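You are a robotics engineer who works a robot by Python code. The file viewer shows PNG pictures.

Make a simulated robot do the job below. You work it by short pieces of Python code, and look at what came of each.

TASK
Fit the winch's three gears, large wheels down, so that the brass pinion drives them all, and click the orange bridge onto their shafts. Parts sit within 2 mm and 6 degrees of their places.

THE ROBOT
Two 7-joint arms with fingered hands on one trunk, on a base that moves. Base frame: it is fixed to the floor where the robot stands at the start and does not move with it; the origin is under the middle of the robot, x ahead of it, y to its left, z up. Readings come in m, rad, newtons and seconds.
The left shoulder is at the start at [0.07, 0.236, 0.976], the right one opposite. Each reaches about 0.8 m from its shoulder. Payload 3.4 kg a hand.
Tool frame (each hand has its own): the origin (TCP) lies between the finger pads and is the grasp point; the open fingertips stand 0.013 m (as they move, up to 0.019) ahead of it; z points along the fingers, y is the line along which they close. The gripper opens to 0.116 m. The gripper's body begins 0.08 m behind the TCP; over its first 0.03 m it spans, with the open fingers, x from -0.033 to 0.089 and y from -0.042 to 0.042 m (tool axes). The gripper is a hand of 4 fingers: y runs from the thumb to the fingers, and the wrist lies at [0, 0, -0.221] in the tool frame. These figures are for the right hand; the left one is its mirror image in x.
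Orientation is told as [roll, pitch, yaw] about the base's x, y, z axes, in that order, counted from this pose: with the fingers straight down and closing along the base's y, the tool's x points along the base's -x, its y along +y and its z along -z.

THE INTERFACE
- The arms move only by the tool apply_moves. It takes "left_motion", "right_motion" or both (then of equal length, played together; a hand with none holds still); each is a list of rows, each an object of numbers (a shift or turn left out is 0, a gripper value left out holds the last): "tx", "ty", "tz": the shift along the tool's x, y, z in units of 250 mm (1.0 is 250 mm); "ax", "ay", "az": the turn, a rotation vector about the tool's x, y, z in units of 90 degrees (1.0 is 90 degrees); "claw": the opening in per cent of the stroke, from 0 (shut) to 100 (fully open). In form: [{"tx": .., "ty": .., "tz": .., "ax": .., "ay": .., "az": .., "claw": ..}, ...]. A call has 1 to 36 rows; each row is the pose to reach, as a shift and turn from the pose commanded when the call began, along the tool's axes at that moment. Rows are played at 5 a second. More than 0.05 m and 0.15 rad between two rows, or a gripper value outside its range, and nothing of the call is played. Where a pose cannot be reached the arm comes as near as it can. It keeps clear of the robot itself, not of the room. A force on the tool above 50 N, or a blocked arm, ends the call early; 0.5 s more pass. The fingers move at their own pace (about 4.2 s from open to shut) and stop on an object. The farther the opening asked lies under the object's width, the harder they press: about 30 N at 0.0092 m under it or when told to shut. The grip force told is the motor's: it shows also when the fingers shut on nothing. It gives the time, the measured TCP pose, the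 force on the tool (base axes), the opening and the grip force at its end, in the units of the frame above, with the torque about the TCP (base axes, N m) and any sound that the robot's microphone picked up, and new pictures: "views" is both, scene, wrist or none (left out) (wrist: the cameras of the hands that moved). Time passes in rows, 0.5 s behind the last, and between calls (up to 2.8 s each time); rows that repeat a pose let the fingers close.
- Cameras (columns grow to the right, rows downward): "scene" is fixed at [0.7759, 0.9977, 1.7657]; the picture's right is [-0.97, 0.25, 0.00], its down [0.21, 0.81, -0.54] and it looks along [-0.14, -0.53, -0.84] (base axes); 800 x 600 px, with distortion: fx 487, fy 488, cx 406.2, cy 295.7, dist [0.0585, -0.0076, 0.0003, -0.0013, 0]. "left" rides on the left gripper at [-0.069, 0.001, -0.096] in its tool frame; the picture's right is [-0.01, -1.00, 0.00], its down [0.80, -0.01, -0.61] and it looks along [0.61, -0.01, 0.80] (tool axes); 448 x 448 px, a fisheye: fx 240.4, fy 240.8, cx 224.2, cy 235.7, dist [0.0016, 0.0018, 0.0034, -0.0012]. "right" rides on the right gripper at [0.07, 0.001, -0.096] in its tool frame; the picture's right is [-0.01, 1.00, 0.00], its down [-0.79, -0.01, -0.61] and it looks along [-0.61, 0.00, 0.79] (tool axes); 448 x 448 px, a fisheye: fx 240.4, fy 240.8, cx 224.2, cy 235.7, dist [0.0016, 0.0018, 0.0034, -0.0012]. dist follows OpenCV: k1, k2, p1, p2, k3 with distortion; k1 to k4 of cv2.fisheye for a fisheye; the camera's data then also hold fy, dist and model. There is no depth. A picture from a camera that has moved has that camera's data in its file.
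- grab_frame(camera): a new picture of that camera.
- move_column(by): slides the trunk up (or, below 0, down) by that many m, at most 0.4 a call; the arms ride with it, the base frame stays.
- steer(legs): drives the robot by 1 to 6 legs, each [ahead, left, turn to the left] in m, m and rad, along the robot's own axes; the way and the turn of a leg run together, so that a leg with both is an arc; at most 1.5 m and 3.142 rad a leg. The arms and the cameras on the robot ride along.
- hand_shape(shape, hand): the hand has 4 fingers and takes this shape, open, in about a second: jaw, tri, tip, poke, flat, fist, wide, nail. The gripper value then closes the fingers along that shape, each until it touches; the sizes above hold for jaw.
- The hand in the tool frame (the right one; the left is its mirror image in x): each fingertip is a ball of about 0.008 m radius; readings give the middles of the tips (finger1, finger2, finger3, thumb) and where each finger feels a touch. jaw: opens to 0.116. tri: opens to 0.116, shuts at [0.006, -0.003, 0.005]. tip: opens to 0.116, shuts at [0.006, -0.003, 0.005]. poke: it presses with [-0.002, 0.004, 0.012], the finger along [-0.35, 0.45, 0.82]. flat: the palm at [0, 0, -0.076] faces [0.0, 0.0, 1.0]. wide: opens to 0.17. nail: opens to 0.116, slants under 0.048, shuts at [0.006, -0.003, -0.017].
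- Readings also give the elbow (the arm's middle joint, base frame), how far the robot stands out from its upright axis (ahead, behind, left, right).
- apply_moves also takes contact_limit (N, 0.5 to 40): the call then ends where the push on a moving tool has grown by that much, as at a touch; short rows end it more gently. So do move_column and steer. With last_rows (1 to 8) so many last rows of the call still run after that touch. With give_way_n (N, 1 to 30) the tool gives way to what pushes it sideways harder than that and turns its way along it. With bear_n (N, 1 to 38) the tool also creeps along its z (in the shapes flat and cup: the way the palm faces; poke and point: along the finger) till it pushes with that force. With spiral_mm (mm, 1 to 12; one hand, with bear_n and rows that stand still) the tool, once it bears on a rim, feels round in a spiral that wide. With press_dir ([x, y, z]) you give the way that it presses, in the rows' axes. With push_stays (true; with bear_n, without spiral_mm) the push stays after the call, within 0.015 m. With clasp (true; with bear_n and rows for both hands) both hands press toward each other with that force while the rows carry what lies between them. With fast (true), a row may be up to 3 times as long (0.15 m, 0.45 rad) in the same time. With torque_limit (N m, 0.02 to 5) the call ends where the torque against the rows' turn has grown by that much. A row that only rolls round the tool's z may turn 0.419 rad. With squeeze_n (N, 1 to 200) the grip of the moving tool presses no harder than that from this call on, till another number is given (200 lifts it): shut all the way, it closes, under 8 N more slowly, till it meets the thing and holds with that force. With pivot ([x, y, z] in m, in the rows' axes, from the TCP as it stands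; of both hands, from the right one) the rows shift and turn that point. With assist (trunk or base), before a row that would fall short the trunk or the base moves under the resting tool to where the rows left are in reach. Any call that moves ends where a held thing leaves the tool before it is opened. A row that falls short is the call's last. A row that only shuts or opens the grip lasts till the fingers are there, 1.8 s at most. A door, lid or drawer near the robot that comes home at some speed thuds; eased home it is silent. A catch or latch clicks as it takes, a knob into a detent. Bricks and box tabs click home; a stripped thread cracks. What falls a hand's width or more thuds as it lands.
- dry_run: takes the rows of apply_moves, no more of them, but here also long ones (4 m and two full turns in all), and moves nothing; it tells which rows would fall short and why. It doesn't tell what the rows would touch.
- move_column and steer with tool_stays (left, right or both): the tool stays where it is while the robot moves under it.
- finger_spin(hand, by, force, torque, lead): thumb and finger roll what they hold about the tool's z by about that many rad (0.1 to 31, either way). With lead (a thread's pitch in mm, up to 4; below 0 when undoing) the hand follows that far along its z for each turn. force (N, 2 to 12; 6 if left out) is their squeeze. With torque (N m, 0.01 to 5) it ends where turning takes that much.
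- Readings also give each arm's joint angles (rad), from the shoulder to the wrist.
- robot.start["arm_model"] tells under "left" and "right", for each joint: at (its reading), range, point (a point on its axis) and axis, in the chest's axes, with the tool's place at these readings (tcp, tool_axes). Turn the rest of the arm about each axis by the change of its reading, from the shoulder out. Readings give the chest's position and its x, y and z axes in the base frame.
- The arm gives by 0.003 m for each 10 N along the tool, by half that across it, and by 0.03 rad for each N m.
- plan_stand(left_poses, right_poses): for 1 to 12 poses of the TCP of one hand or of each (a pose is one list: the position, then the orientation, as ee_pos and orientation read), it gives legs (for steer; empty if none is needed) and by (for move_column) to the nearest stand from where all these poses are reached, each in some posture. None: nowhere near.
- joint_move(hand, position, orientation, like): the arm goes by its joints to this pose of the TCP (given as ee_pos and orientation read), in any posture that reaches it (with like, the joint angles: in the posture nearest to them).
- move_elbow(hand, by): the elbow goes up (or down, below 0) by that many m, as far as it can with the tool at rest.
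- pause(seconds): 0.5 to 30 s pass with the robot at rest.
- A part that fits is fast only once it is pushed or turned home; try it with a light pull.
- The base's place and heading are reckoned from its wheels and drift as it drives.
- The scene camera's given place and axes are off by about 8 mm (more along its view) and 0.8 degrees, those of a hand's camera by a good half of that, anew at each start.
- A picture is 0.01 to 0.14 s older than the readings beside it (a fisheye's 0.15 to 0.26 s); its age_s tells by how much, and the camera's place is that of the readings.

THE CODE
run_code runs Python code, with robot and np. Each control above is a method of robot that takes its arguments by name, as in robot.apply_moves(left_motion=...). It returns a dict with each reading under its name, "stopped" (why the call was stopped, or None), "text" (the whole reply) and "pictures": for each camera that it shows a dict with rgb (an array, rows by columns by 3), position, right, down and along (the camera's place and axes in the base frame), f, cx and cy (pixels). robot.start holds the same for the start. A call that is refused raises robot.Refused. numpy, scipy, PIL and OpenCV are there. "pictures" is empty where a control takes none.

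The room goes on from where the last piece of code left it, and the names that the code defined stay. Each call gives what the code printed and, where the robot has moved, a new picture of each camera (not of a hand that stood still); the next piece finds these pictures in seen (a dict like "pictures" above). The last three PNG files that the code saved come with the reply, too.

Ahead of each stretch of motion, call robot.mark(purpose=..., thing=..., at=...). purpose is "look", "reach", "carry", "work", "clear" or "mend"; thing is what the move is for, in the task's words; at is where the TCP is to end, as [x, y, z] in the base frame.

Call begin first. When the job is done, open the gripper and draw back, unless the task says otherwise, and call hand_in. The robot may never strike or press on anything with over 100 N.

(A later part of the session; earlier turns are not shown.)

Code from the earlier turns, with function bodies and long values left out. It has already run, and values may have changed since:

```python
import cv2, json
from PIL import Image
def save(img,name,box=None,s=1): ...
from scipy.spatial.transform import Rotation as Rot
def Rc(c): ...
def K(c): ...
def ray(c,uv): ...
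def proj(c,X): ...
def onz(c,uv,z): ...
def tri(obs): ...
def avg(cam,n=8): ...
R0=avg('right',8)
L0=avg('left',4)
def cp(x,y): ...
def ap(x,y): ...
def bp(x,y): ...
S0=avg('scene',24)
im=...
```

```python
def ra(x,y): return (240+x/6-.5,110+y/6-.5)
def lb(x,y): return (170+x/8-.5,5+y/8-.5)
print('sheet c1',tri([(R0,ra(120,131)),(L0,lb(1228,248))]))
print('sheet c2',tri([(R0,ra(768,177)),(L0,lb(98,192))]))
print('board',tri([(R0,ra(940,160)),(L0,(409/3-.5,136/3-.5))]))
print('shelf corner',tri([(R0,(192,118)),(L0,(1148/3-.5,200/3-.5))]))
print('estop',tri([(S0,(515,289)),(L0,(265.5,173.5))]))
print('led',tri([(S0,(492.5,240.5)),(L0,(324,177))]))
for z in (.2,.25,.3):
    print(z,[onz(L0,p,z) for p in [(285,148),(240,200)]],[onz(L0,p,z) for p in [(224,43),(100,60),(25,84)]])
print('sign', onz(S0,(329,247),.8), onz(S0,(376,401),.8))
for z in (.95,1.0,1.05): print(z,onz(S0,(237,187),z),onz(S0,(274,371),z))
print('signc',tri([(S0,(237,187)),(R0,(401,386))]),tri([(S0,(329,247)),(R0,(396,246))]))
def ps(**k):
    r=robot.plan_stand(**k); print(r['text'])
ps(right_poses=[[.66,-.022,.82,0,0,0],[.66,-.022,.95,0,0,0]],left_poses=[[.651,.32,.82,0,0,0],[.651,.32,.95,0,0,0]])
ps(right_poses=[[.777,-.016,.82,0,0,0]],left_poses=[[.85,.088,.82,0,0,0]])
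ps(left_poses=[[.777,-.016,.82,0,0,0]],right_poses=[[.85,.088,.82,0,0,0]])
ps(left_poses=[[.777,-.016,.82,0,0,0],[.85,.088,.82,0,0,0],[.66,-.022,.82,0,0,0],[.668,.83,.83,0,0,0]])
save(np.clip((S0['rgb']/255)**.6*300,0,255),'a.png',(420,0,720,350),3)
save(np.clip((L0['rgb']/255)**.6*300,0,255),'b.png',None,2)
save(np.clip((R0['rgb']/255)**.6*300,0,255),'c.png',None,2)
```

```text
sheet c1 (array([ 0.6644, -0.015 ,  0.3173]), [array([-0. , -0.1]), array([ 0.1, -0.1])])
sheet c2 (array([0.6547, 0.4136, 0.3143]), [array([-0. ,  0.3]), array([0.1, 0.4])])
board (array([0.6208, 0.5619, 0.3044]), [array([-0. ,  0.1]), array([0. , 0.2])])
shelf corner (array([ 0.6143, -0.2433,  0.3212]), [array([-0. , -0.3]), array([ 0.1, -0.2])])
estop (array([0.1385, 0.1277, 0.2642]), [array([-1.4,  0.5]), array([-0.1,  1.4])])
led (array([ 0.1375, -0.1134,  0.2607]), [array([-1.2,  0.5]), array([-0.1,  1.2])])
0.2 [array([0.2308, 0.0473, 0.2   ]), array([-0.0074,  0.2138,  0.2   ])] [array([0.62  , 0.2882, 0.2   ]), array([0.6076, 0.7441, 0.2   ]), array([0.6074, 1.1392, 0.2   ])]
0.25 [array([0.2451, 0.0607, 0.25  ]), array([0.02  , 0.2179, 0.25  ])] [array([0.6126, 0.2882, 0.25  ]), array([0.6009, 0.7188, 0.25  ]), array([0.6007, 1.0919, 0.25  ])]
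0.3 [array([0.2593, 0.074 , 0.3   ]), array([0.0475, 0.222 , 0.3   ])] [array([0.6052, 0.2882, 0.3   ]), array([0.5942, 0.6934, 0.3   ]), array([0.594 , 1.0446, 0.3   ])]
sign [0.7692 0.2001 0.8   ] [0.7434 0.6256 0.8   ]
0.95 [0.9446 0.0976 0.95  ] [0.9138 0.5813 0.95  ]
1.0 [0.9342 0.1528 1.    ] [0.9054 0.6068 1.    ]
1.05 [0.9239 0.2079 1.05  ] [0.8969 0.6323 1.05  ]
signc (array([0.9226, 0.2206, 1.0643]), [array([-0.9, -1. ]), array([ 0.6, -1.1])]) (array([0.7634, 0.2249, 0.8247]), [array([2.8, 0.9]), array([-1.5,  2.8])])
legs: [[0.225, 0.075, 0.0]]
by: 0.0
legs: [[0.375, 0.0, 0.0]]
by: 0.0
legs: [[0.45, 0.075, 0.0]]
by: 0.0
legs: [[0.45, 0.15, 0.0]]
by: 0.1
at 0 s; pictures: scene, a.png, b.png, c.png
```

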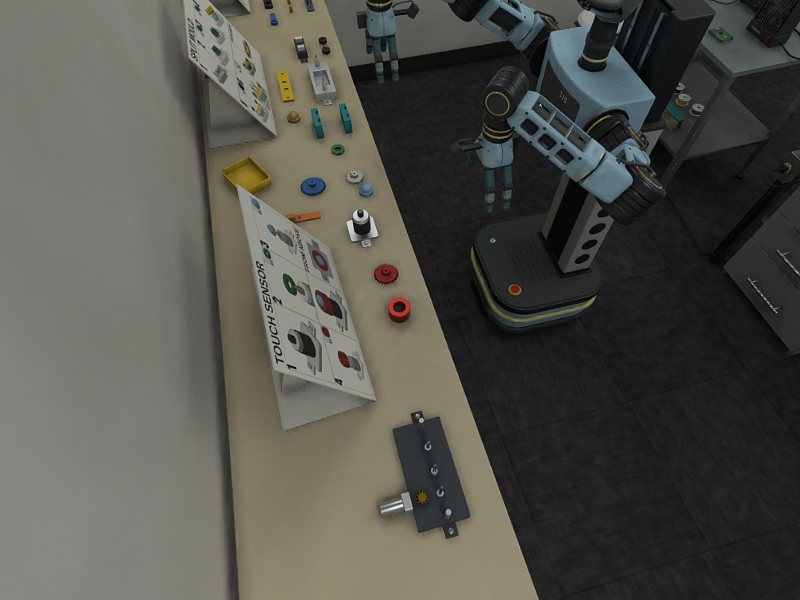

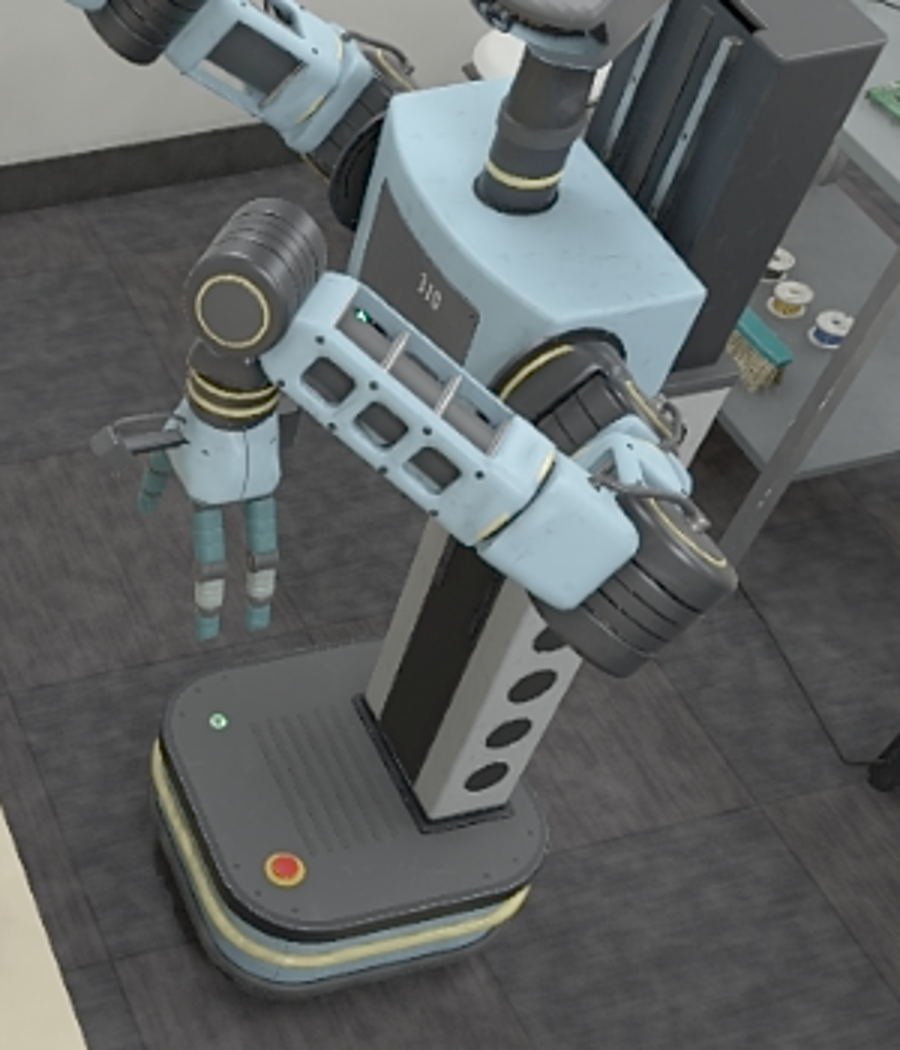

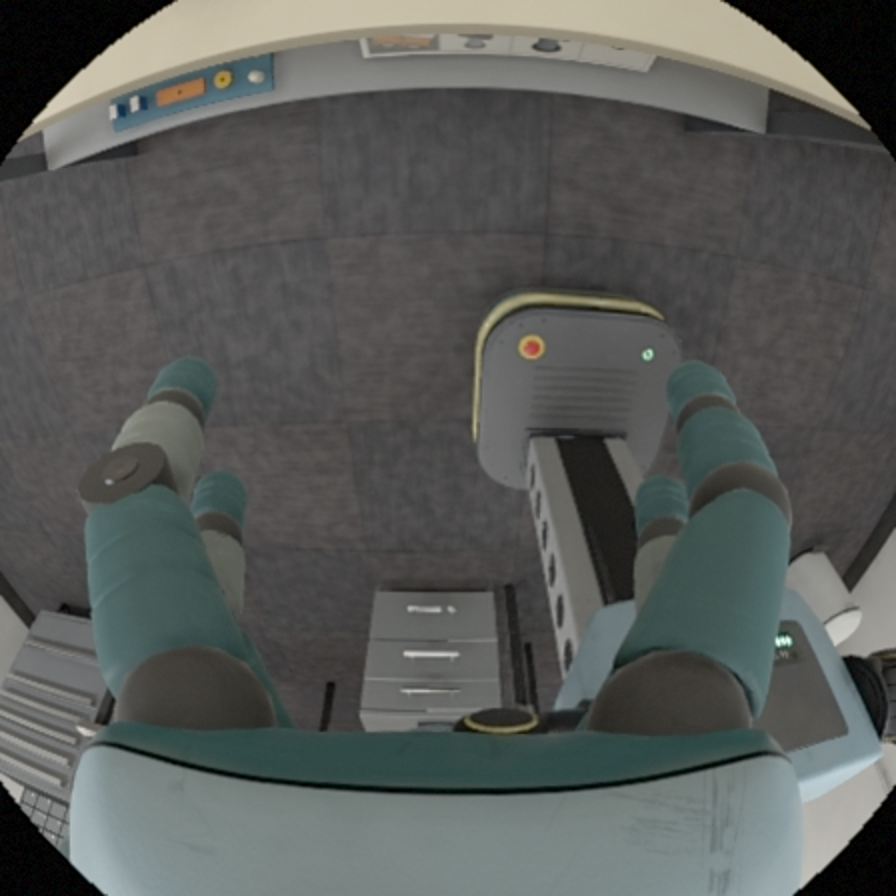

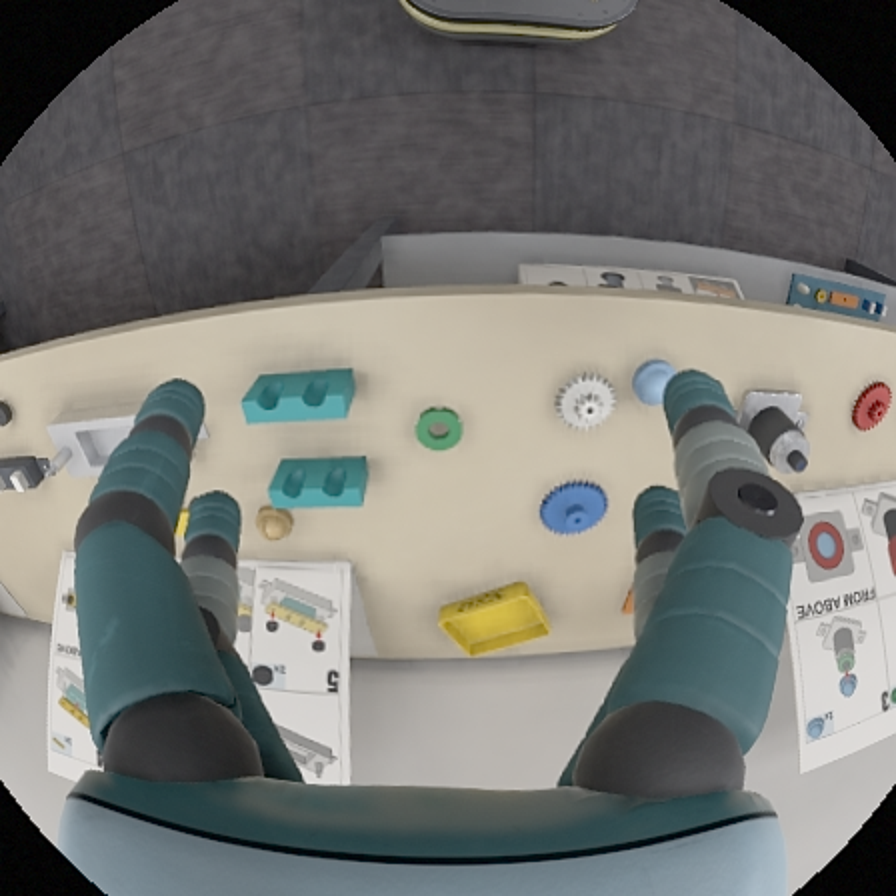

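```python
from scipy.optimize import least_squares
AM=robot.start['arm_model']
RZ0=np.diag([-1.,1,-1])
def ori2R(o): return Rot.from_euler('xyz',o).as_matrix()@RZ0
def R2ori(R): return Rot.from_matrix(R@RZ0).as_euler('xyz')
def fk(h,q):
    m=AM[h];R=np.eye(3);t=np.zeros(3);pts=[]
    for i in range(7):
        p=np.array(m['point'][i]);pts.append(R@p+t)
        Ri=Rot.from_rotvec(np.array(m['axis'][i])*(q[i]-m['at'][i])).as_matrix()
        t=t+R@(p-Ri@p);R=R@Ri
    return R@np.array(m['tcp'])+t,R@np.array(m['tool_axes']).T,np.array(pts)
def ik(h,p,o,chest,q0):
    m=AM[h];lo,hi=np.array(m['range']).T;Rt=ori2R(o)
    def f(q):
        P_,R_,_=fk(h,q)
        return np.r_[(P_+chest-p)*100,Rot.from_matrix(R_@Rt.T).as_rotvec()*30,(q-q0)*.1]
    s=least_squares(f,np.clip(q0,lo+.06,hi-.06),bounds=(lo+.05,hi-.05))
    return s.x,np.linalg.norm(s.fun[:6]),fk(h,s.x)[2][3]+chest
for cz in (.9755,1.08):
  print(cz)
  for h,p,o,b in [('right',[.66,-.022,.82],0,[.22,.15]),('right',[.66,-.022,.97],0,[.22,.15]),('left',[.651,.32,.82],0,[.22,.15]),('right',[.668,.83,.83],0,[.26,.84]),('right',[.668,.83,.95],0,[.26,.84]),('left',[.668,.79,.84],0,[.26,.84]),('right',[.777,-.016,.82],0,[.29,.0]),('left',[.85,.088,.82],0,[.29,.0]),('left',[.668,.78,.86],1.57,[.26,.78]),('left',[.668,.78,.86],-1.57,[.26,.78])]:
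    q,e,el=ik(h,np.array(p),[0,0,o],np.array(b+[cz]),np.array(AM[h]['at']))
    print(h,p,o,np.round(q,2),round(e,3),np.round(el,2))
```

```text
0.9755
right [0.66, -0.022, 0.82] 0 [ 2.07  0.8  -1.95  1.89  1.89 -1.46 -0.56] 0.001 [ 0.48 -0.26  1.07]
right [0.66, -0.022, 0.97] 0 [ 2.28  0.7  -1.81  1.64  2.12 -1.77 -0.64] 0.001 [ 0.46 -0.24  1.12]
left [0.651, 0.32, 0.82] 0 [ 1.96  0.84 -1.82  1.94 -1.31  1.53 -0.52] 0.0 [0.48 0.57 1.05]
right [0.668, 0.83, 0.83] 0 [ 2.06  0.31 -1.85  1.74  2.01 -1.39 -0.25] 0.001 [0.57 0.55 1.09]
right [0.668, 0.83, 0.95] 0 [ 2.24  0.28 -1.75  1.54  2.21 -1.62 -0.35] 0.001 [0.54 0.55 1.14]
left [0.668, 0.79, 0.84] 0 [ 1.96  0.13 -1.73  1.55 -1.18  1.48 -0.2 ] 0.0 [0.58 1.08 1.08]
right [0.777, -0.016, 0.82] 0 [ 1.95  0.22 -1.88  1.4   1.98 -1.44 -0.48] 0.001 [ 0.61 -0.27  1.07]
left [0.85, 0.088, 0.82] 0 [ 1.83  0.29 -1.79  1.13 -1.28  1.55 -0.77] 0.001 [0.62 0.29 1.04]
left [0.668, 0.78, 0.86] 1.57 [ 2.21  0.25 -1.94  1.69 -0.96  1.35  1.25] 0.001 [0.55 1.06 1.13]
left [0.668, 0.78, 0.86] -1.57 [ 1.9   0.31 -1.6   1.69 -1.25  1.61 -1.77] 0.001 [0.58 1.07 1.06]
1.08
right [0.66, -0.022, 0.82] 0 [ 1.88  0.78 -2.05  1.91  1.7  -1.26 -0.51] 0.001 [ 0.49 -0.26  1.13]
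right [0.66, -0.022, 0.97] 0 [ 2.14  0.79 -1.9   1.85  1.97 -1.55 -0.58] 0.001 [ 0.47 -0.26  1.19]
left [0.651, 0.32, 0.82] 0 [ 1.76  0.83 -1.92  1.95 -1.52  1.34 -0.48] 0.001 [0.49 0.57 1.11]
right [0.668, 0.83, 0.83] 0 [ 1.85  0.29 -1.95  1.77  1.79 -1.24 -0.18] 0.001 [0.59 0.55 1.14]
right [0.668, 0.83, 0.95] 0 [ 2.08  0.31 -1.84  1.72  2.04 -1.42 -0.26] 0.001 [0.56 0.55 1.21]
left [0.668, 0.79, 0.84] 0 [ 1.75  0.12 -1.81  1.59 -1.39  1.35 -0.14] 0.001 [0.6  1.08 1.12]
right [0.777, -0.016, 0.82] 0 [ 1.77  0.21 -1.96  1.42  1.84 -1.27 -0.44] 0.001 [ 0.63 -0.27  1.13]
left [0.85, 0.088, 0.82] 0 [ 1.66  0.29 -1.86  1.15 -1.38  1.37 -0.75] 0.001 [0.63 0.29 1.1 ]
left [0.668, 0.78, 0.86] 1.57 [ 1.91  0.27 -1.92  1.75 -1.28  1.27  1.38] 0.001 [0.59 1.06 1.16]
left [0.668, 0.78, 0.86] -1.57 [ 1.74  0.31 -1.75  1.75 -1.43  1.42 -1.73] 0.001 [0.59 1.07 1.12]
at 0 s; pictures: none, as the robot has not moved
```

```python
robot.mark(purpose='reach',thing='white gear and red gear',at=[0.66,-0.022,0.82])
r=robot.steer(legs=[[0.245,0.12,0]]); print(r['text'])
r=robot.hand_shape(shape='tri',hand='right')
r=robot.hand_shape(shape='tri',hand='left'); print(r['text'])
last=r
VIEWS={}
def snap(name,cam,n=6):
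    c=avg(cam,n)
    if cam!='scene':
        c['tcp']=np.array(last[cam+'_ee_pos']);c['R']=ori2R(last[cam+'_orientation']);c['tips']=np.array(last[cam+'_fingertips']);c['hand']=cam
    VIEWS[name]=c;return c
def g(c,gm=.7,k=290): return np.clip((c['rgb']/255.)**gm*k,0,255)
R1=snap('R1','right');L1=snap('L1','left')
save(g(R1),'a.png',None,2.5);save(g(L1),'b.png',None,2.5)
```

```text
time_s: 2.4
left_ee_pos: [0.6636, 0.407, 1.0047]
left_orientation: [-0.001, 0.004, 0.002]
left_force: [-0.5, -0.4, 0.9]
left_moment: [0.03, 0.0, 0.03]
left_gripper_width: 0.116
left_finger_force: 0.1
left_shape: jaw
left_fingertips: [[-0.0185, 0.0656, 0.0049], [0.0192, 0.0658, 0.005], [0.0183, -0.0664, 0.0054], [-0.0188, -0.0662, 0.0053]]
left_joint angles: [2.292, 1.004, -1.686, 1.674, -1.11, 2.012, -0.817]
left_elbow: [0.445, 0.5732, 1.0838]
right_ee_pos: [0.7996, -0.0137, 1.0482]
right_orientation: [-0.002, 0.002, 0.003]
right_force: [-0.4, 0.3, -0.3]
right_moment: [0.0, 0.02, -0.04]
right_gripper_width: 0.1161
right_finger_force: 0.0
right_shape: jaw
right_fingertips: [[0.0197, 0.0653, 0.0051], [-0.0189, 0.0656, 0.0055], [-0.0193, -0.0662, 0.0059], [0.0192, -0.066, 0.0056]]
right_joint angles: [2.187, 0.087, -1.808, 0.518, 2.039, -2.014, -1.11]
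right_elbow: [0.5411, -0.109, 1.1279]
trunk travel left (down, up): [-0.482, 0.458]
robot x, y, heading: [0.2445, 0.1195, 0.005]
stands out: [0.603, 0.263, 0.52, 0.3]
chest position: [0.2491, 0.1201, 0.9754]
chest axes: [[1.0, 0.0028, -0.0035], [-0.0028, 1.0, -0.0012], [0.0035, 0.0013, 1.0]]
time_s: 4.2
left_ee_pos: [0.6618, 0.4079, 1.0056]
left_orientation: [-0.001, 0.002, 0.002]
left_force: [-0.1, 0.2, -0.7]
left_moment: [0.0, -0.01, -0.01]
left_gripper_width: 0.116
left_finger_force: 0.1
left_shape: tri
left_fingertips: [[-0.0185, 0.0656, 0.0049], [0.0192, 0.0658, 0.005], [0.0183, -0.0664, 0.0054], [-0.0188, -0.0662, 0.0053]]
left_joint angles: [2.293, 1.004, -1.686, 1.674, -1.11, 2.012, -0.817]
left_elbow: [0.445, 0.5732, 1.0838]
right_ee_pos: [0.7983, -0.0148, 1.0484]
right_orientation: [-0.002, 0.002, 0.003]
right_force: [0.1, 0.3, 0.2]
right_moment: [-0.02, 0.0, 0.0]
right_gripper_width: 0.1161
right_finger_force: 0.0
right_shape: tri
right_fingertips: [[0.0197, 0.0653, 0.0051], [-0.0189, 0.0656, 0.0055], [-0.0193, -0.0662, 0.0059], [0.0192, -0.066, 0.0056]]
right_joint angles: [2.187, 0.089, -1.808, 0.518, 2.039, -2.014, -1.108]
right_elbow: [0.5457, -0.1118, 1.1253]
trunk travel left (down, up): [-0.482, 0.458]
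robot x, y, heading: [0.2446, 0.1195, 0.005]
stands out: [0.602, 0.263, 0.519, 0.301]
chest position: [0.2486, 0.1198, 0.9754]
chest axes: [[1.0, 0.0028, -0.0029], [-0.0028, 1.0, -0.0009], [0.0029, 0.0009, 1.0]]
at 4 s; pictures: scene, right, left, a.png, b.png
```

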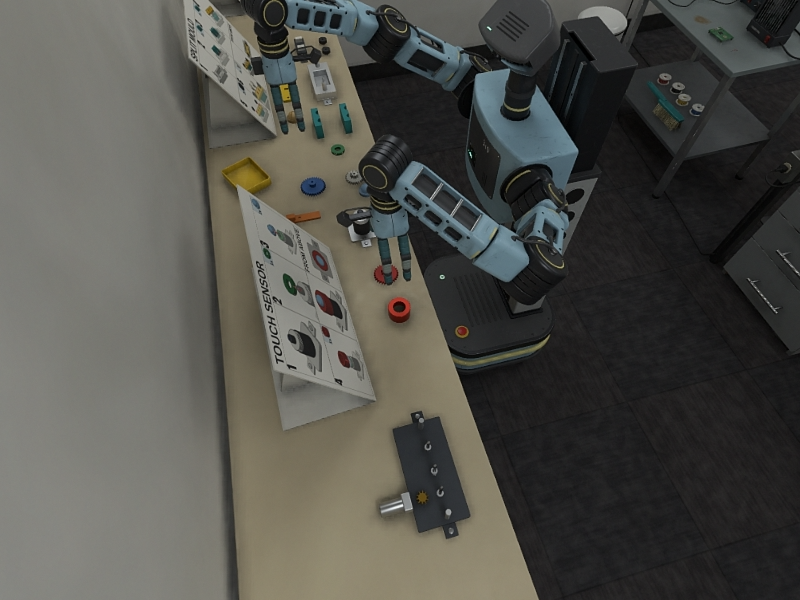

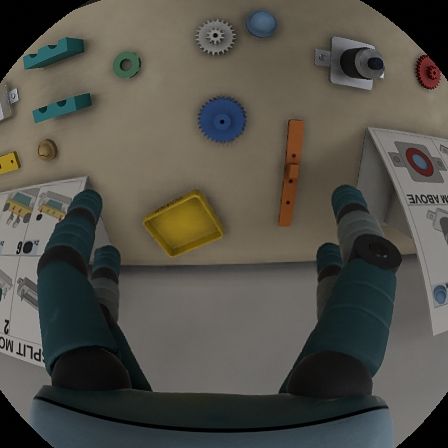

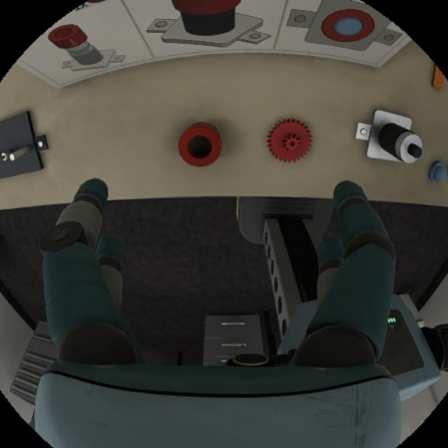

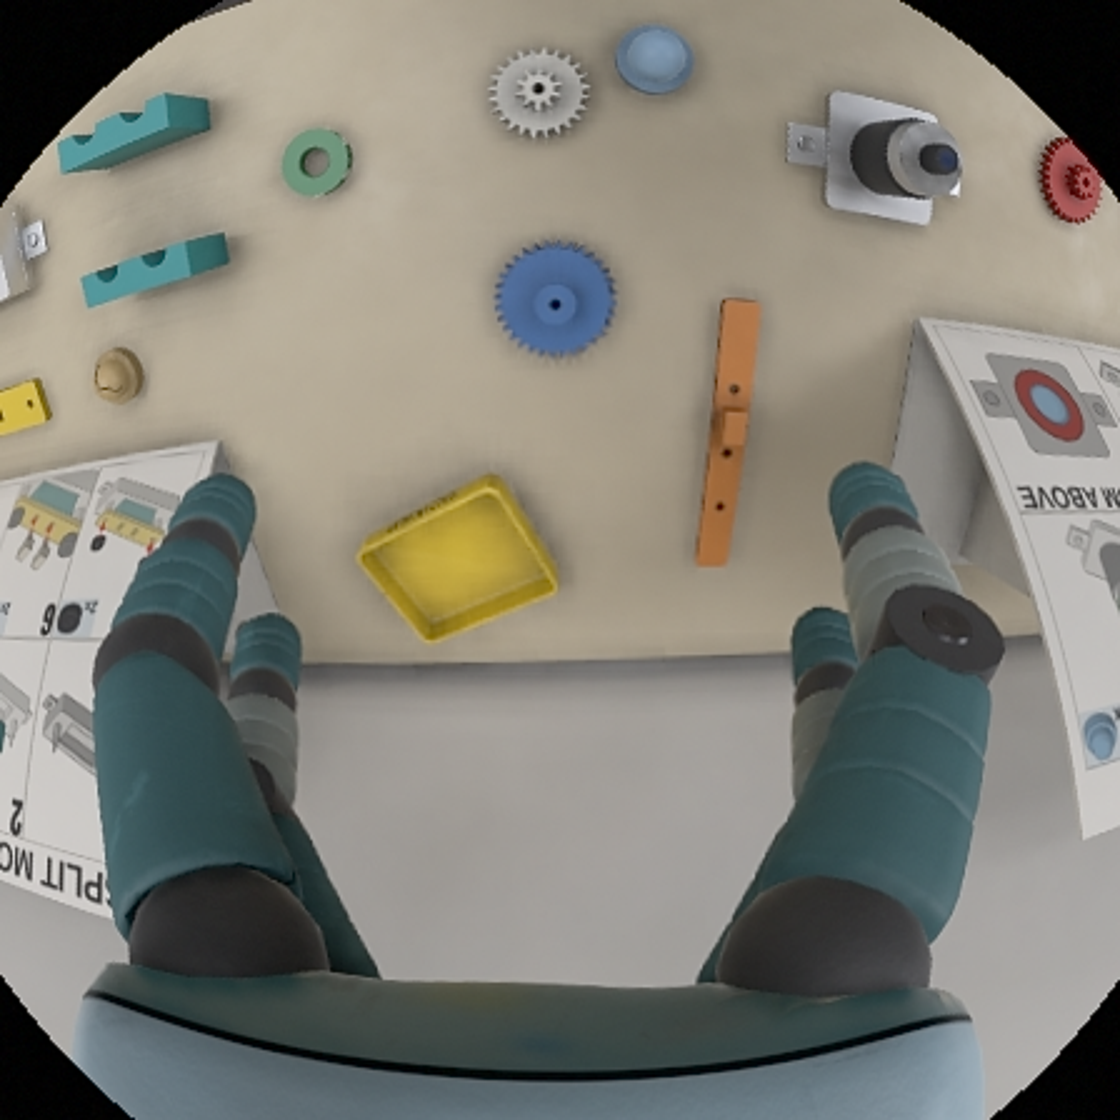

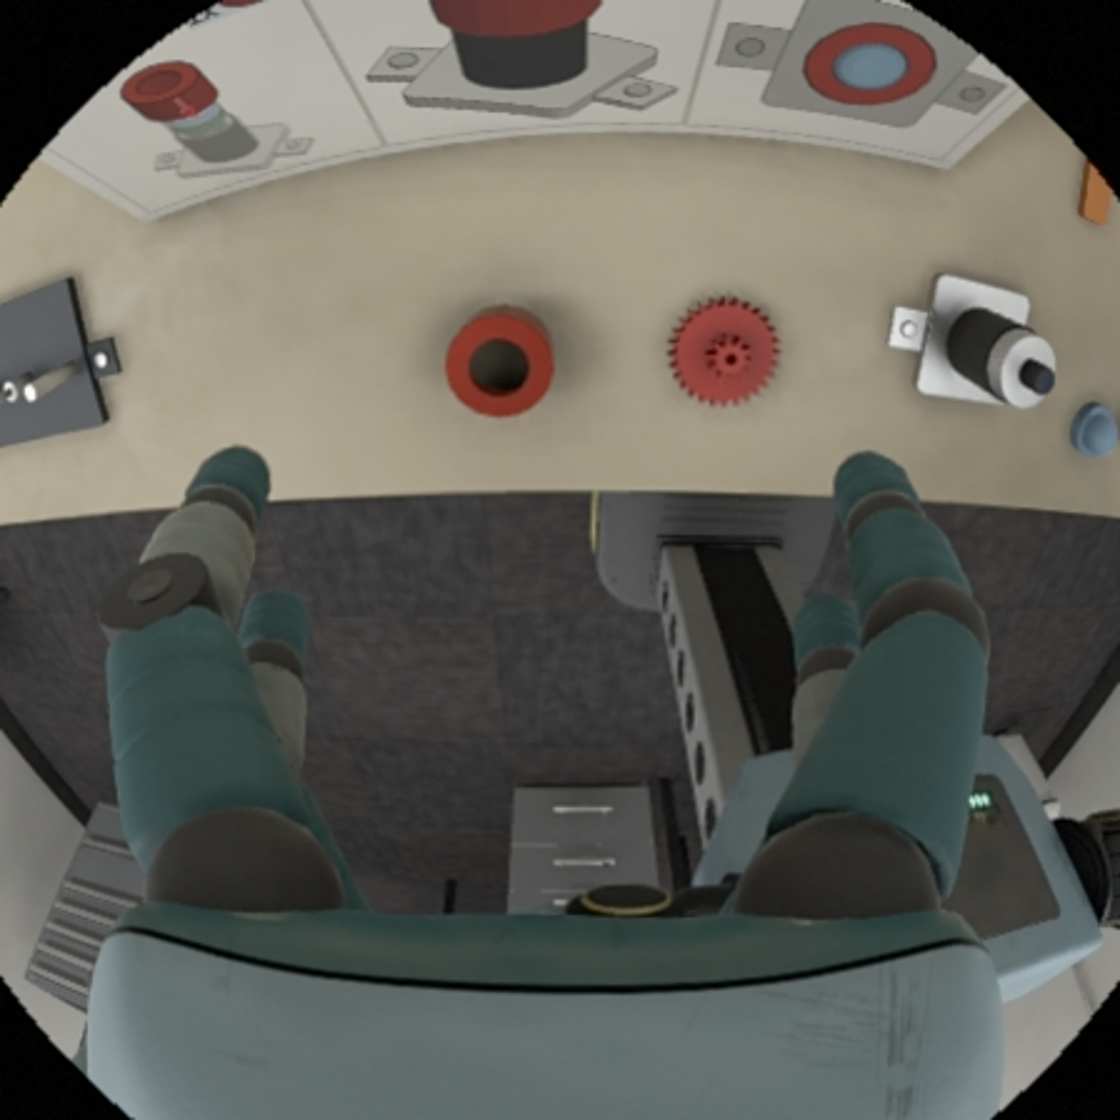

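```python
def samp(c,X):
    sh=X.shape[:-1];uv=proj(c,X.reshape(-1,3)).reshape(*sh,2).astype(np.float32)
    return cv2.remap(c['rgb'].astype(np.float32),uv[...,0],uv[...,1],cv2.INTER_CUBIC)
def top(c,x,y,z,hx=.05,hy=None,ppm=8000,grid=.01,marks=[],gm=.7):
    # up = +x, left = +y
    hy=hy or hx
    xs=x+hx-np.arange(int(2*hx*ppm))/ppm; ys=y+hy-np.arange(int(2*hy*ppm))/ppm
    X=np.stack(list(np.meshgrid(xs,ys,indexing='ij'))+[np.full((len(xs),len(ys)),z)],-1)
    im=np.clip((np.clip(samp(c,X),0,255)/255.)**gm*290,0,255).astype(np.uint8).copy()
    if grid:
        for v in np.arange(np.ceil((x-hx)/grid),(x+hx)/grid)*grid:
            i=int(round((x+hx-v)*ppm));cv2.line(im,(0,i),(12,i),(0,255,0),1);cv2.putText(im,'%d'%round(v*1000),(14,i+4),0,.4,(0,255,0))
        for v in np.arange(np.ceil((y-hy)/grid),(y+hy)/grid)*grid:
            j=int(round((y+hy-v)*ppm));cv2.line(im,(j,0),(j,12),(0,255,0),1);cv2.putText(im,'%d'%round(v*1000),(j-12,24),0,.4,(0,255,0))
    for m in marks:
        cv2.circle(im,(int(round((y+hy-m[1])*ppm*16)),int(round((x+hx-m[0])*ppm*16))),int(m[2]*ppm*16),(0,255,255),1,cv2.LINE_AA,4)
    return im
def q(x,y,s=2.5,o=(0,0)): return (o[0]+(x+.5)/s-.5,o[1]+(y+.5)/s-.5)
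def blob(c,uv,r=3,dark=True,ch=None):
    im=c['rgb'].mean(2) if ch is None else c['rgb'][...,ch]
    uv=np.array(uv,float)
    for _ in range(6):
        n=int(r*4);d=np.arange(-n,n+1)/4.;U,V=np.meshgrid(d,d)
        p=cv2.remap(im.astype(np.float32),(U+uv[0]).astype(np.float32),(V+uv[1]).astype(np.float32),cv2.INTER_CUBIC)
        if dark:p=-p
        m=U**2+V**2<=r*r; ring=m&(U**2+V**2>=(r*.8)**2)
        b=np.median(p[ring]);th=b+.4*(p[m].max()-b)
        w=np.clip(p-th,0,.3*(p[m].max()-b))*m
        uv=uv+np.array([(w*U).sum(),(w*V).sum()])/w.sum()
    return uv
w0=blob(R0,cp(380,301));w1=blob(R1,q(538,88),4)
b0=blob(R0,cp(354,521));b1=blob(R1,q(555,304),4)
r0=blob(R0,cp(960,303),2);r1=blob(R1,q(1086,183),2.5);r2=blob(L1,q(731,358),4)
print(tri([(R0,w0),(R1,w1)]));print(tri([(R0,b0),(R1,b1)]));print(tri([(R0,r0),(R1,r1),(L1,r2)]))
save(np.hstack([top(R1,.662,-.02,.81,.04,ppm=6000),top(L1,.652,.32,.81,.04,ppm=6000),top(R1,.778,-.016,.81,.04,ppm=6000)]),'a.png')
save(top(R1,.865,.09,.81,.11,.04,ppm=5000),'b.png')
```

```text
(array([ 0.6703, -0.0232,  0.8186]), [array([-0.4,  0.1]), array([ 0.5, -0.2])])
(array([ 0.7872, -0.0159,  0.8212]), [array([-0.4,  0.2]), array([ 0.5, -0.3])])
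(array([0.6576, 0.3221, 0.8133]), [array([ 0.2, -0.7]), array([0.4, 0.2]), array([ 0.7, -1. ])])
at 4 s; pictures: a.png, b.png
```

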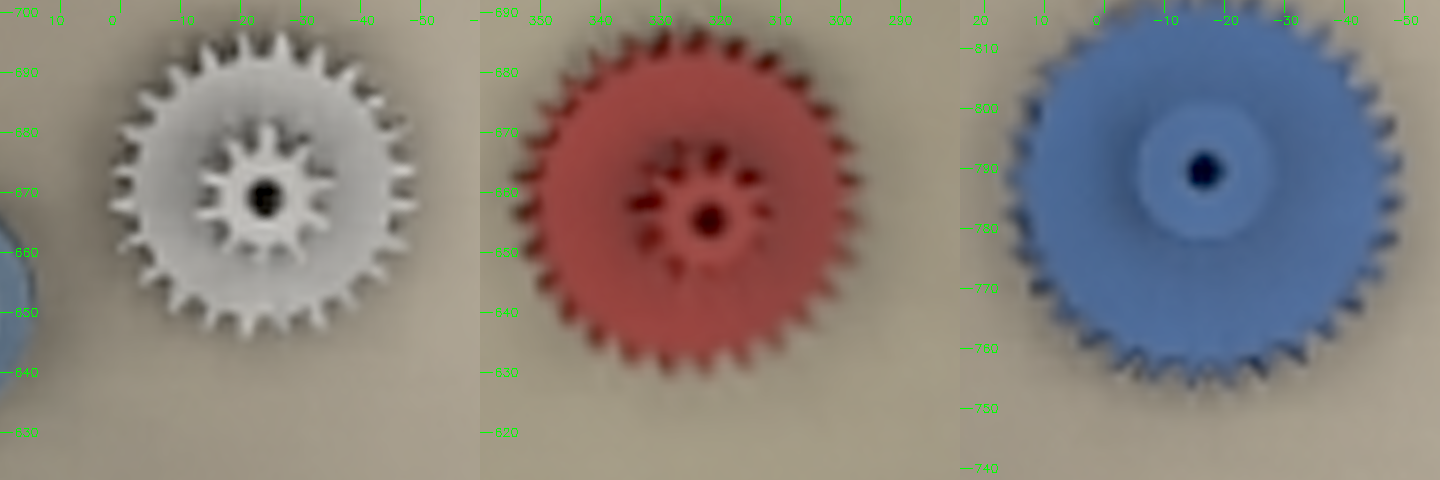

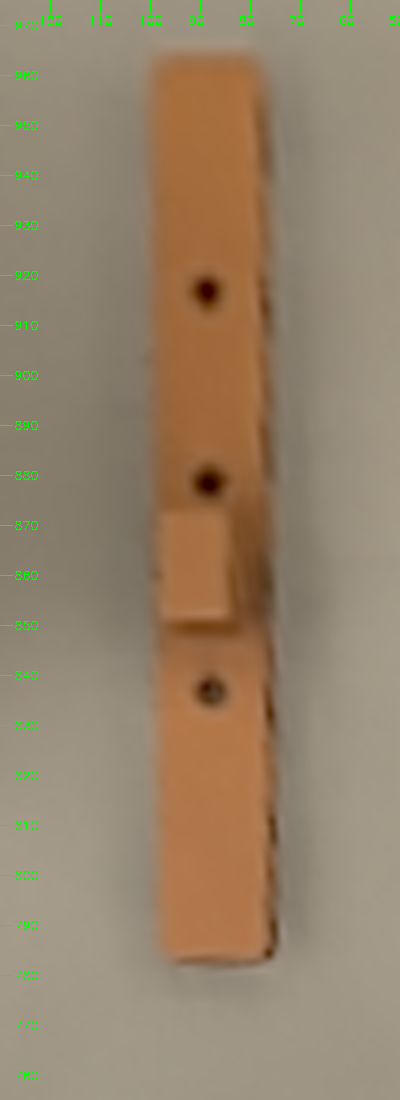

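```python
def pose(h): return np.array(last[h+'_ee_pos']),ori2R(last[h+'_orientation'])
def mkrows(h,way,n,claw=None,ease=True):
    p0,R0_=pose(h)
    Ps=[p0]+[np.array(w[0],float) for w in way]
    Rs=[R0_]
    for w in way: Rs.append(Rs[-1] if w[1] is None else (ori2R(w[1]) if np.shape(w[1])==(3,) else w[1]))
    rv=[Rot.from_matrix(Rs[i].T@Rs[i+1]).as_rotvec() for i in range(len(way))]
    L=np.array([max(np.linalg.norm(Ps[i+1]-Ps[i]),np.linalg.norm(rv[i])/3,1e-6) for i in range(len(way))]);C=np.r_[0,np.cumsum(L)]
    if n is None: return C[-1]
    rows=[]
    for k in range(1,n+1):
        u=k/n
        if ease: u=.35*u+.65*(.5-.5*np.cos(np.pi*u))
        s=u*C[-1];i=min(np.searchsorted(C,s,side='right')-1,len(way)-1);a=(s-C[i])/L[i]
        p=Ps[i]+a*(Ps[i+1]-Ps[i]);R=Rs[i]@Rot.from_rotvec(rv[i]*a).as_matrix()
        t=R0_.T@(p-p0)/.25;w=Rot.from_matrix(R0_.T@R).as_rotvec()/(np.pi/2)
        row=dict(zip(['tx','ty','tz','ax','ay','az'],map(float,np.r_[t,w])))
        if claw is not None: row['claw']=float(claw(k/n) if callable(claw) else claw)
        rows.append(row)
    return rows
def show(r,hs=('left','right')):
    keys=['ee_pos','orientation','force','moment','gripper_width','finger_force','fingertips']
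    skip=('left_','right_','trunk','stands out','chest axes')
    for l in r['text'].split('\n'):
        if any(l.startswith(h+'_') for h in hs):
            if not any(k in l for k in ('elbow','shape')): print(l)
        elif not l.startswith(skip): print(l)
def go(left=None,right=None,cl=None,cr=None,step=.03,n=None,hold=0,ease=True,**kw):
    global last
    W={h:w for h,w in (('left',left),('right',right)) if w is not None}
    if n is None: n=max(2,int(np.ceil(max(mkrows(h,w,None) for h,w in W.items())/step)))
    a={}
    for h,w in W.items():
        rows=mkrows(h,w,n,cl if h=='left' else cr,ease); a[h+'_motion']=rows+[dict(rows[-1]) for _ in range(hold)]
    last=robot.apply_moves(**a,**kw); show(last,list(W)); print('stopped:',last['stopped']); return last
def pc(w): return w/.116*100
robot.mark(purpose='reach',thing='white gear (right hand) and red gear (left hand)',at=[0.675,-0.021,0.88])
go(right=[([.675,-.021,.885],[0,0,0])],left=[([.653,.324,.885],[0,0,0])],cl=pc(.04),cr=pc(.04),n=12,hold=1)
R2=snap('R2','right');L2=snap('L2','left')
save(g(R2),'a.png',None,2.5);save(g(L2),'b.png',None,2.5)
```

```text
time_s: 7.7
left_ee_pos: [0.6517, 0.3226, 0.8857]
left_orientation: [0.001, 0.002, 0.002]
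left_force: [-0.6, 0.5, 0.1]
left_moment: [0.02, 0.01, 0.02]
left_gripper_width: 0.0392
left_finger_force: 0.0
left_fingertips: [[-0.019, 0.0279, 0.0045], [0.0194, 0.0283, 0.005], [0.0184, -0.0271, 0.0049], [-0.0189, -0.0287, 0.0043]]
left_joint angles: [2.159, 0.962, -1.813, 2.0, -1.169, 1.658, -0.555]
right_ee_pos: [0.6757, -0.0208, 0.8855]
right_orientation: [-0.002, 0.0, 0.003]
right_force: [0.6, -0.5, -0.2]
right_moment: [0.0, -0.02, 0.0]
right_gripper_width: 0.0392
right_finger_force: 0.1
right_fingertips: [[0.0202, 0.0278, 0.0046], [-0.0198, 0.0285, 0.0049], [-0.0192, -0.0283, 0.004], [0.0186, -0.0282, 0.0054]]
right_joint angles: [2.15, 0.724, -1.833, 1.859, 2.014, -1.581, -0.49]
left joints allow a turn about the tool's z of: [2.443, -3.84]
right joints allow a turn about the tool's z of: [3.84, -2.618]
robot x, y, heading: [0.2445, 0.1195, 0.005]
chest position: [0.2477, 0.1188, 0.9751]
stopped: None
at 8 s; pictures: scene, right, left, a.png, b.png
```

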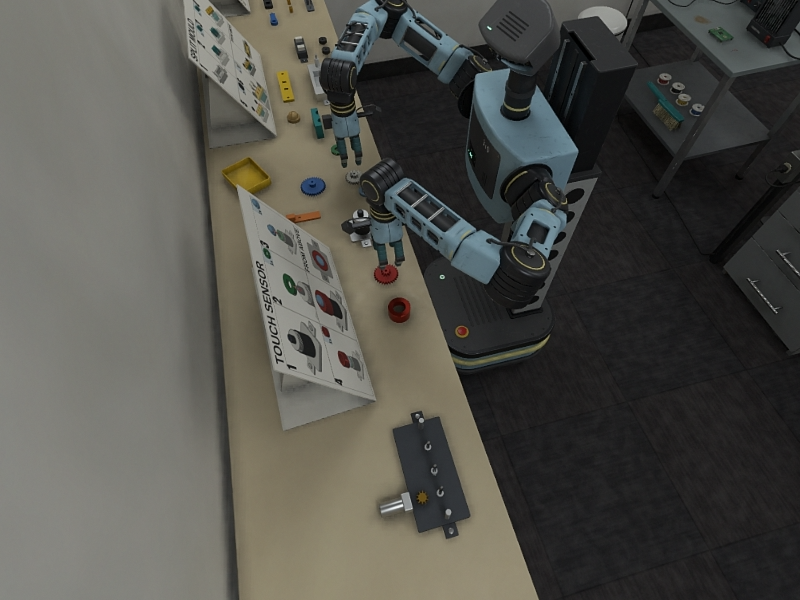

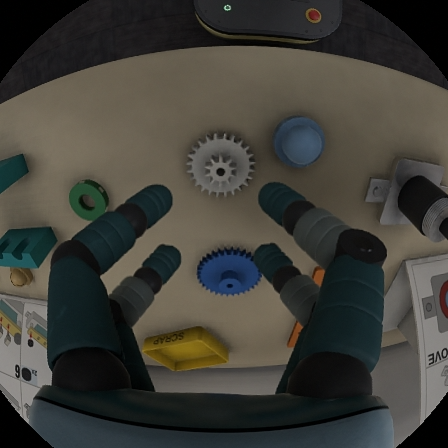

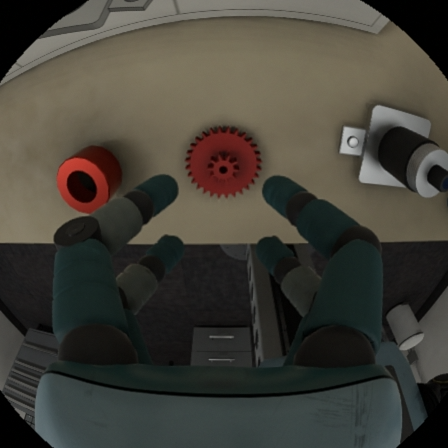

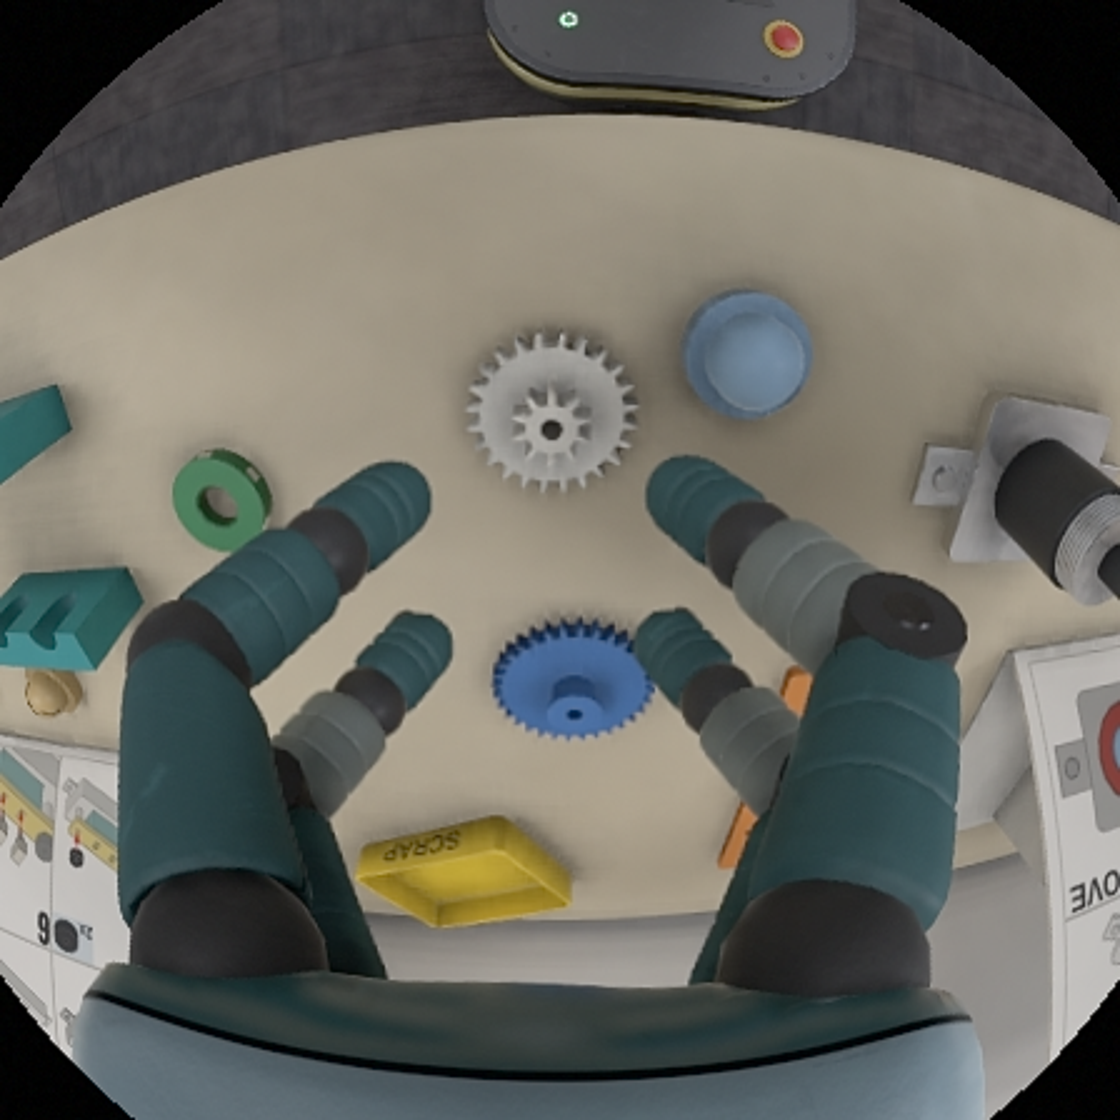

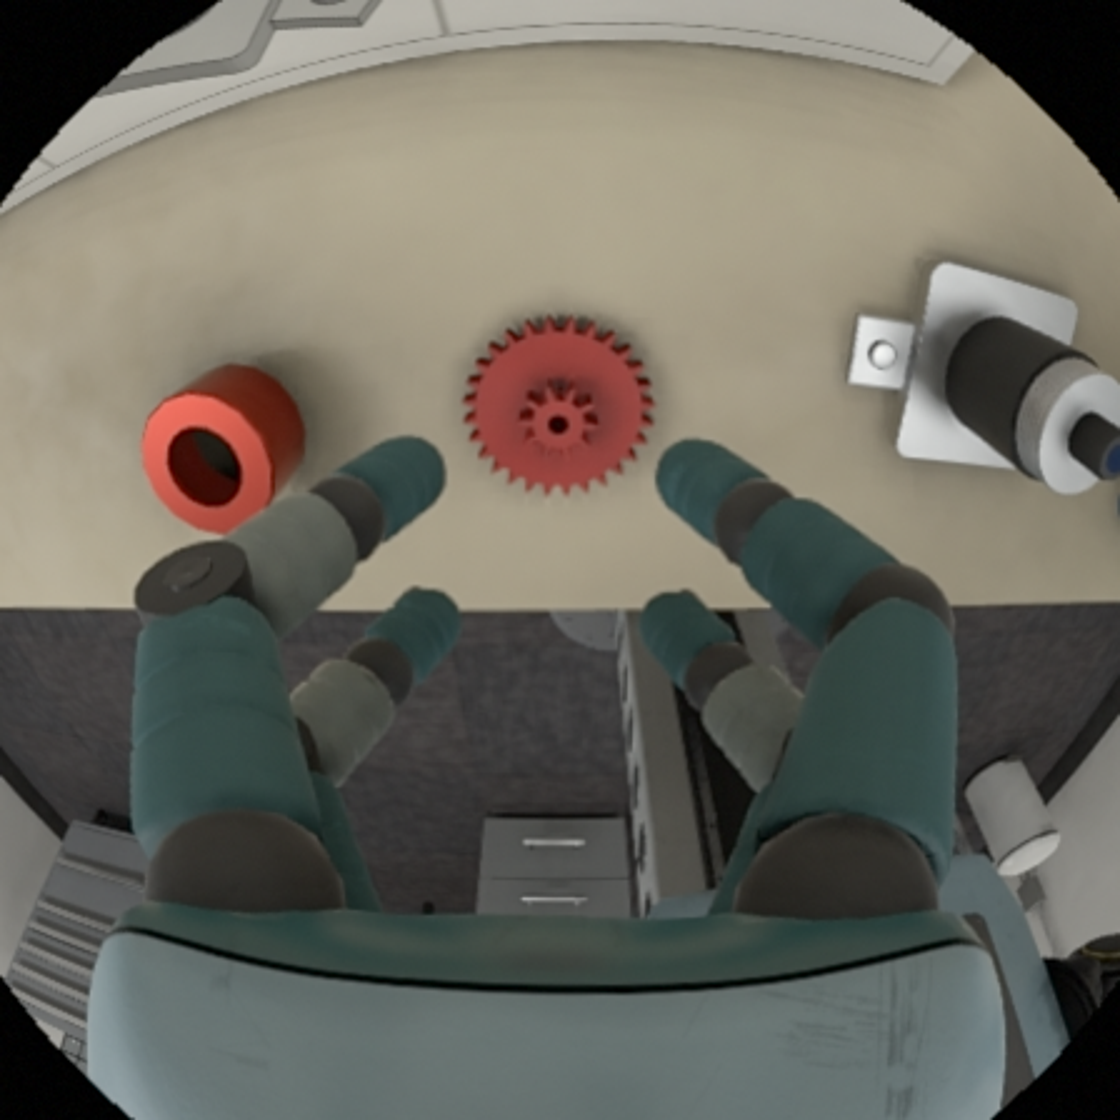

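```python
for c,h in ((R0,'right'),(L0,'left')):
    c['tcp']=np.array(robot.start[h+'_ee_pos']);c['R']=ori2R(robot.start[h+'_orientation']);c['tips']=np.array(robot.start[h+'_fingertips']);c['hand']=h
VIEWS['R0']=R0;VIEWS['L0']=L0
for k,c in VIEWS.items():
    print(k,c['R'].T@(c['position']-c['tcp']),Rot.from_matrix(c['R'].T@Rc(c)).as_rotvec())
def ballsil(c,P_,r=.008,n=40):
    d=P_-c['position'];D=np.linalg.norm(d);d/=D;a=np.cross(d,[0,1,0.]);a/=np.linalg.norm(a);b=np.cross(d,a);t=np.linspace(0,2*np.pi,n)
    return proj(c,c['position']+d*np.sqrt(1-(r/D)**2)+(r/D)*(np.outer(np.cos(t),a)+np.outer(np.sin(t),b)))
def crop(c,box,s,polys=[],pts=[],gm=.7):
    im=np.array(Image.fromarray(g(c,gm).astype(np.uint8)).crop(box).resize((int((box[2]-box[0])*s),int((box[3]-box[1])*s)),Image.BICUBIC))
    T=lambda p:((np.array(p)+.5-box[:2])*s-.5)
    for p in polys: cv2.polylines(im,[(T(p)*16).round().astype(np.int32)],False,(255,255,0),1,cv2.LINE_AA,4)
    for p in pts: cv2.drawMarker(im,tuple(int(v) for v in T(p).round()),(0,255,0),cv2.MARKER_CROSS,9,1)
    return im
for c,n in ((R2,'a.png'),(L2,'b.png')):
    save(crop(c,(130,115,315,305),6,[ballsil(c,c['tcp']+c['R']@t) for t in c['tips']]),n)
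w2=blob(R2,q(551,429),7);b2=blob(R2,q(574,714),4);r3=blob(L2,q(558,424),7)
print(tri([(R1,w1),(R2,w2)]));print(tri([(R1,b1),(R2,b2)]));print(tri([(L1,r2),(L2,r3)]))
save(crop(R2,(190,238,270,303),14),'c.png')
```

```text
R1 [ 0.0689  0.0028 -0.0952] [-0.5101 -0.5157  1.518 ]
L1 [-0.0696 -0.0006 -0.0945] [-0.5089  0.5133 -1.5196]
R2 [ 0.0698  0.0019 -0.0942] [-0.5096 -0.5128  1.5192]
L2 [-0.0687  0.0002 -0.0942] [-0.508   0.5167 -1.52  ]
R0 [ 0.0702  0.0016 -0.0954] [-0.5086 -0.514   1.5157]
L0 [-0.0697  0.0005 -0.0952] [-0.5054  0.514  -1.5181]
(array([ 0.6708, -0.023 ,  0.8198]), [array([ 0.6, -0. ]), array([-1.1,  0. ])])
(array([ 0.7872, -0.0158,  0.8232]), [array([ 0.5, -0. ]), array([-0.7,  0. ])])
(array([0.656 , 0.3232, 0.816 ]), [array([0.3, 0.7]), array([-0.5, -1.2])])
at 8 s; pictures: a.png, b.png, c.png
```

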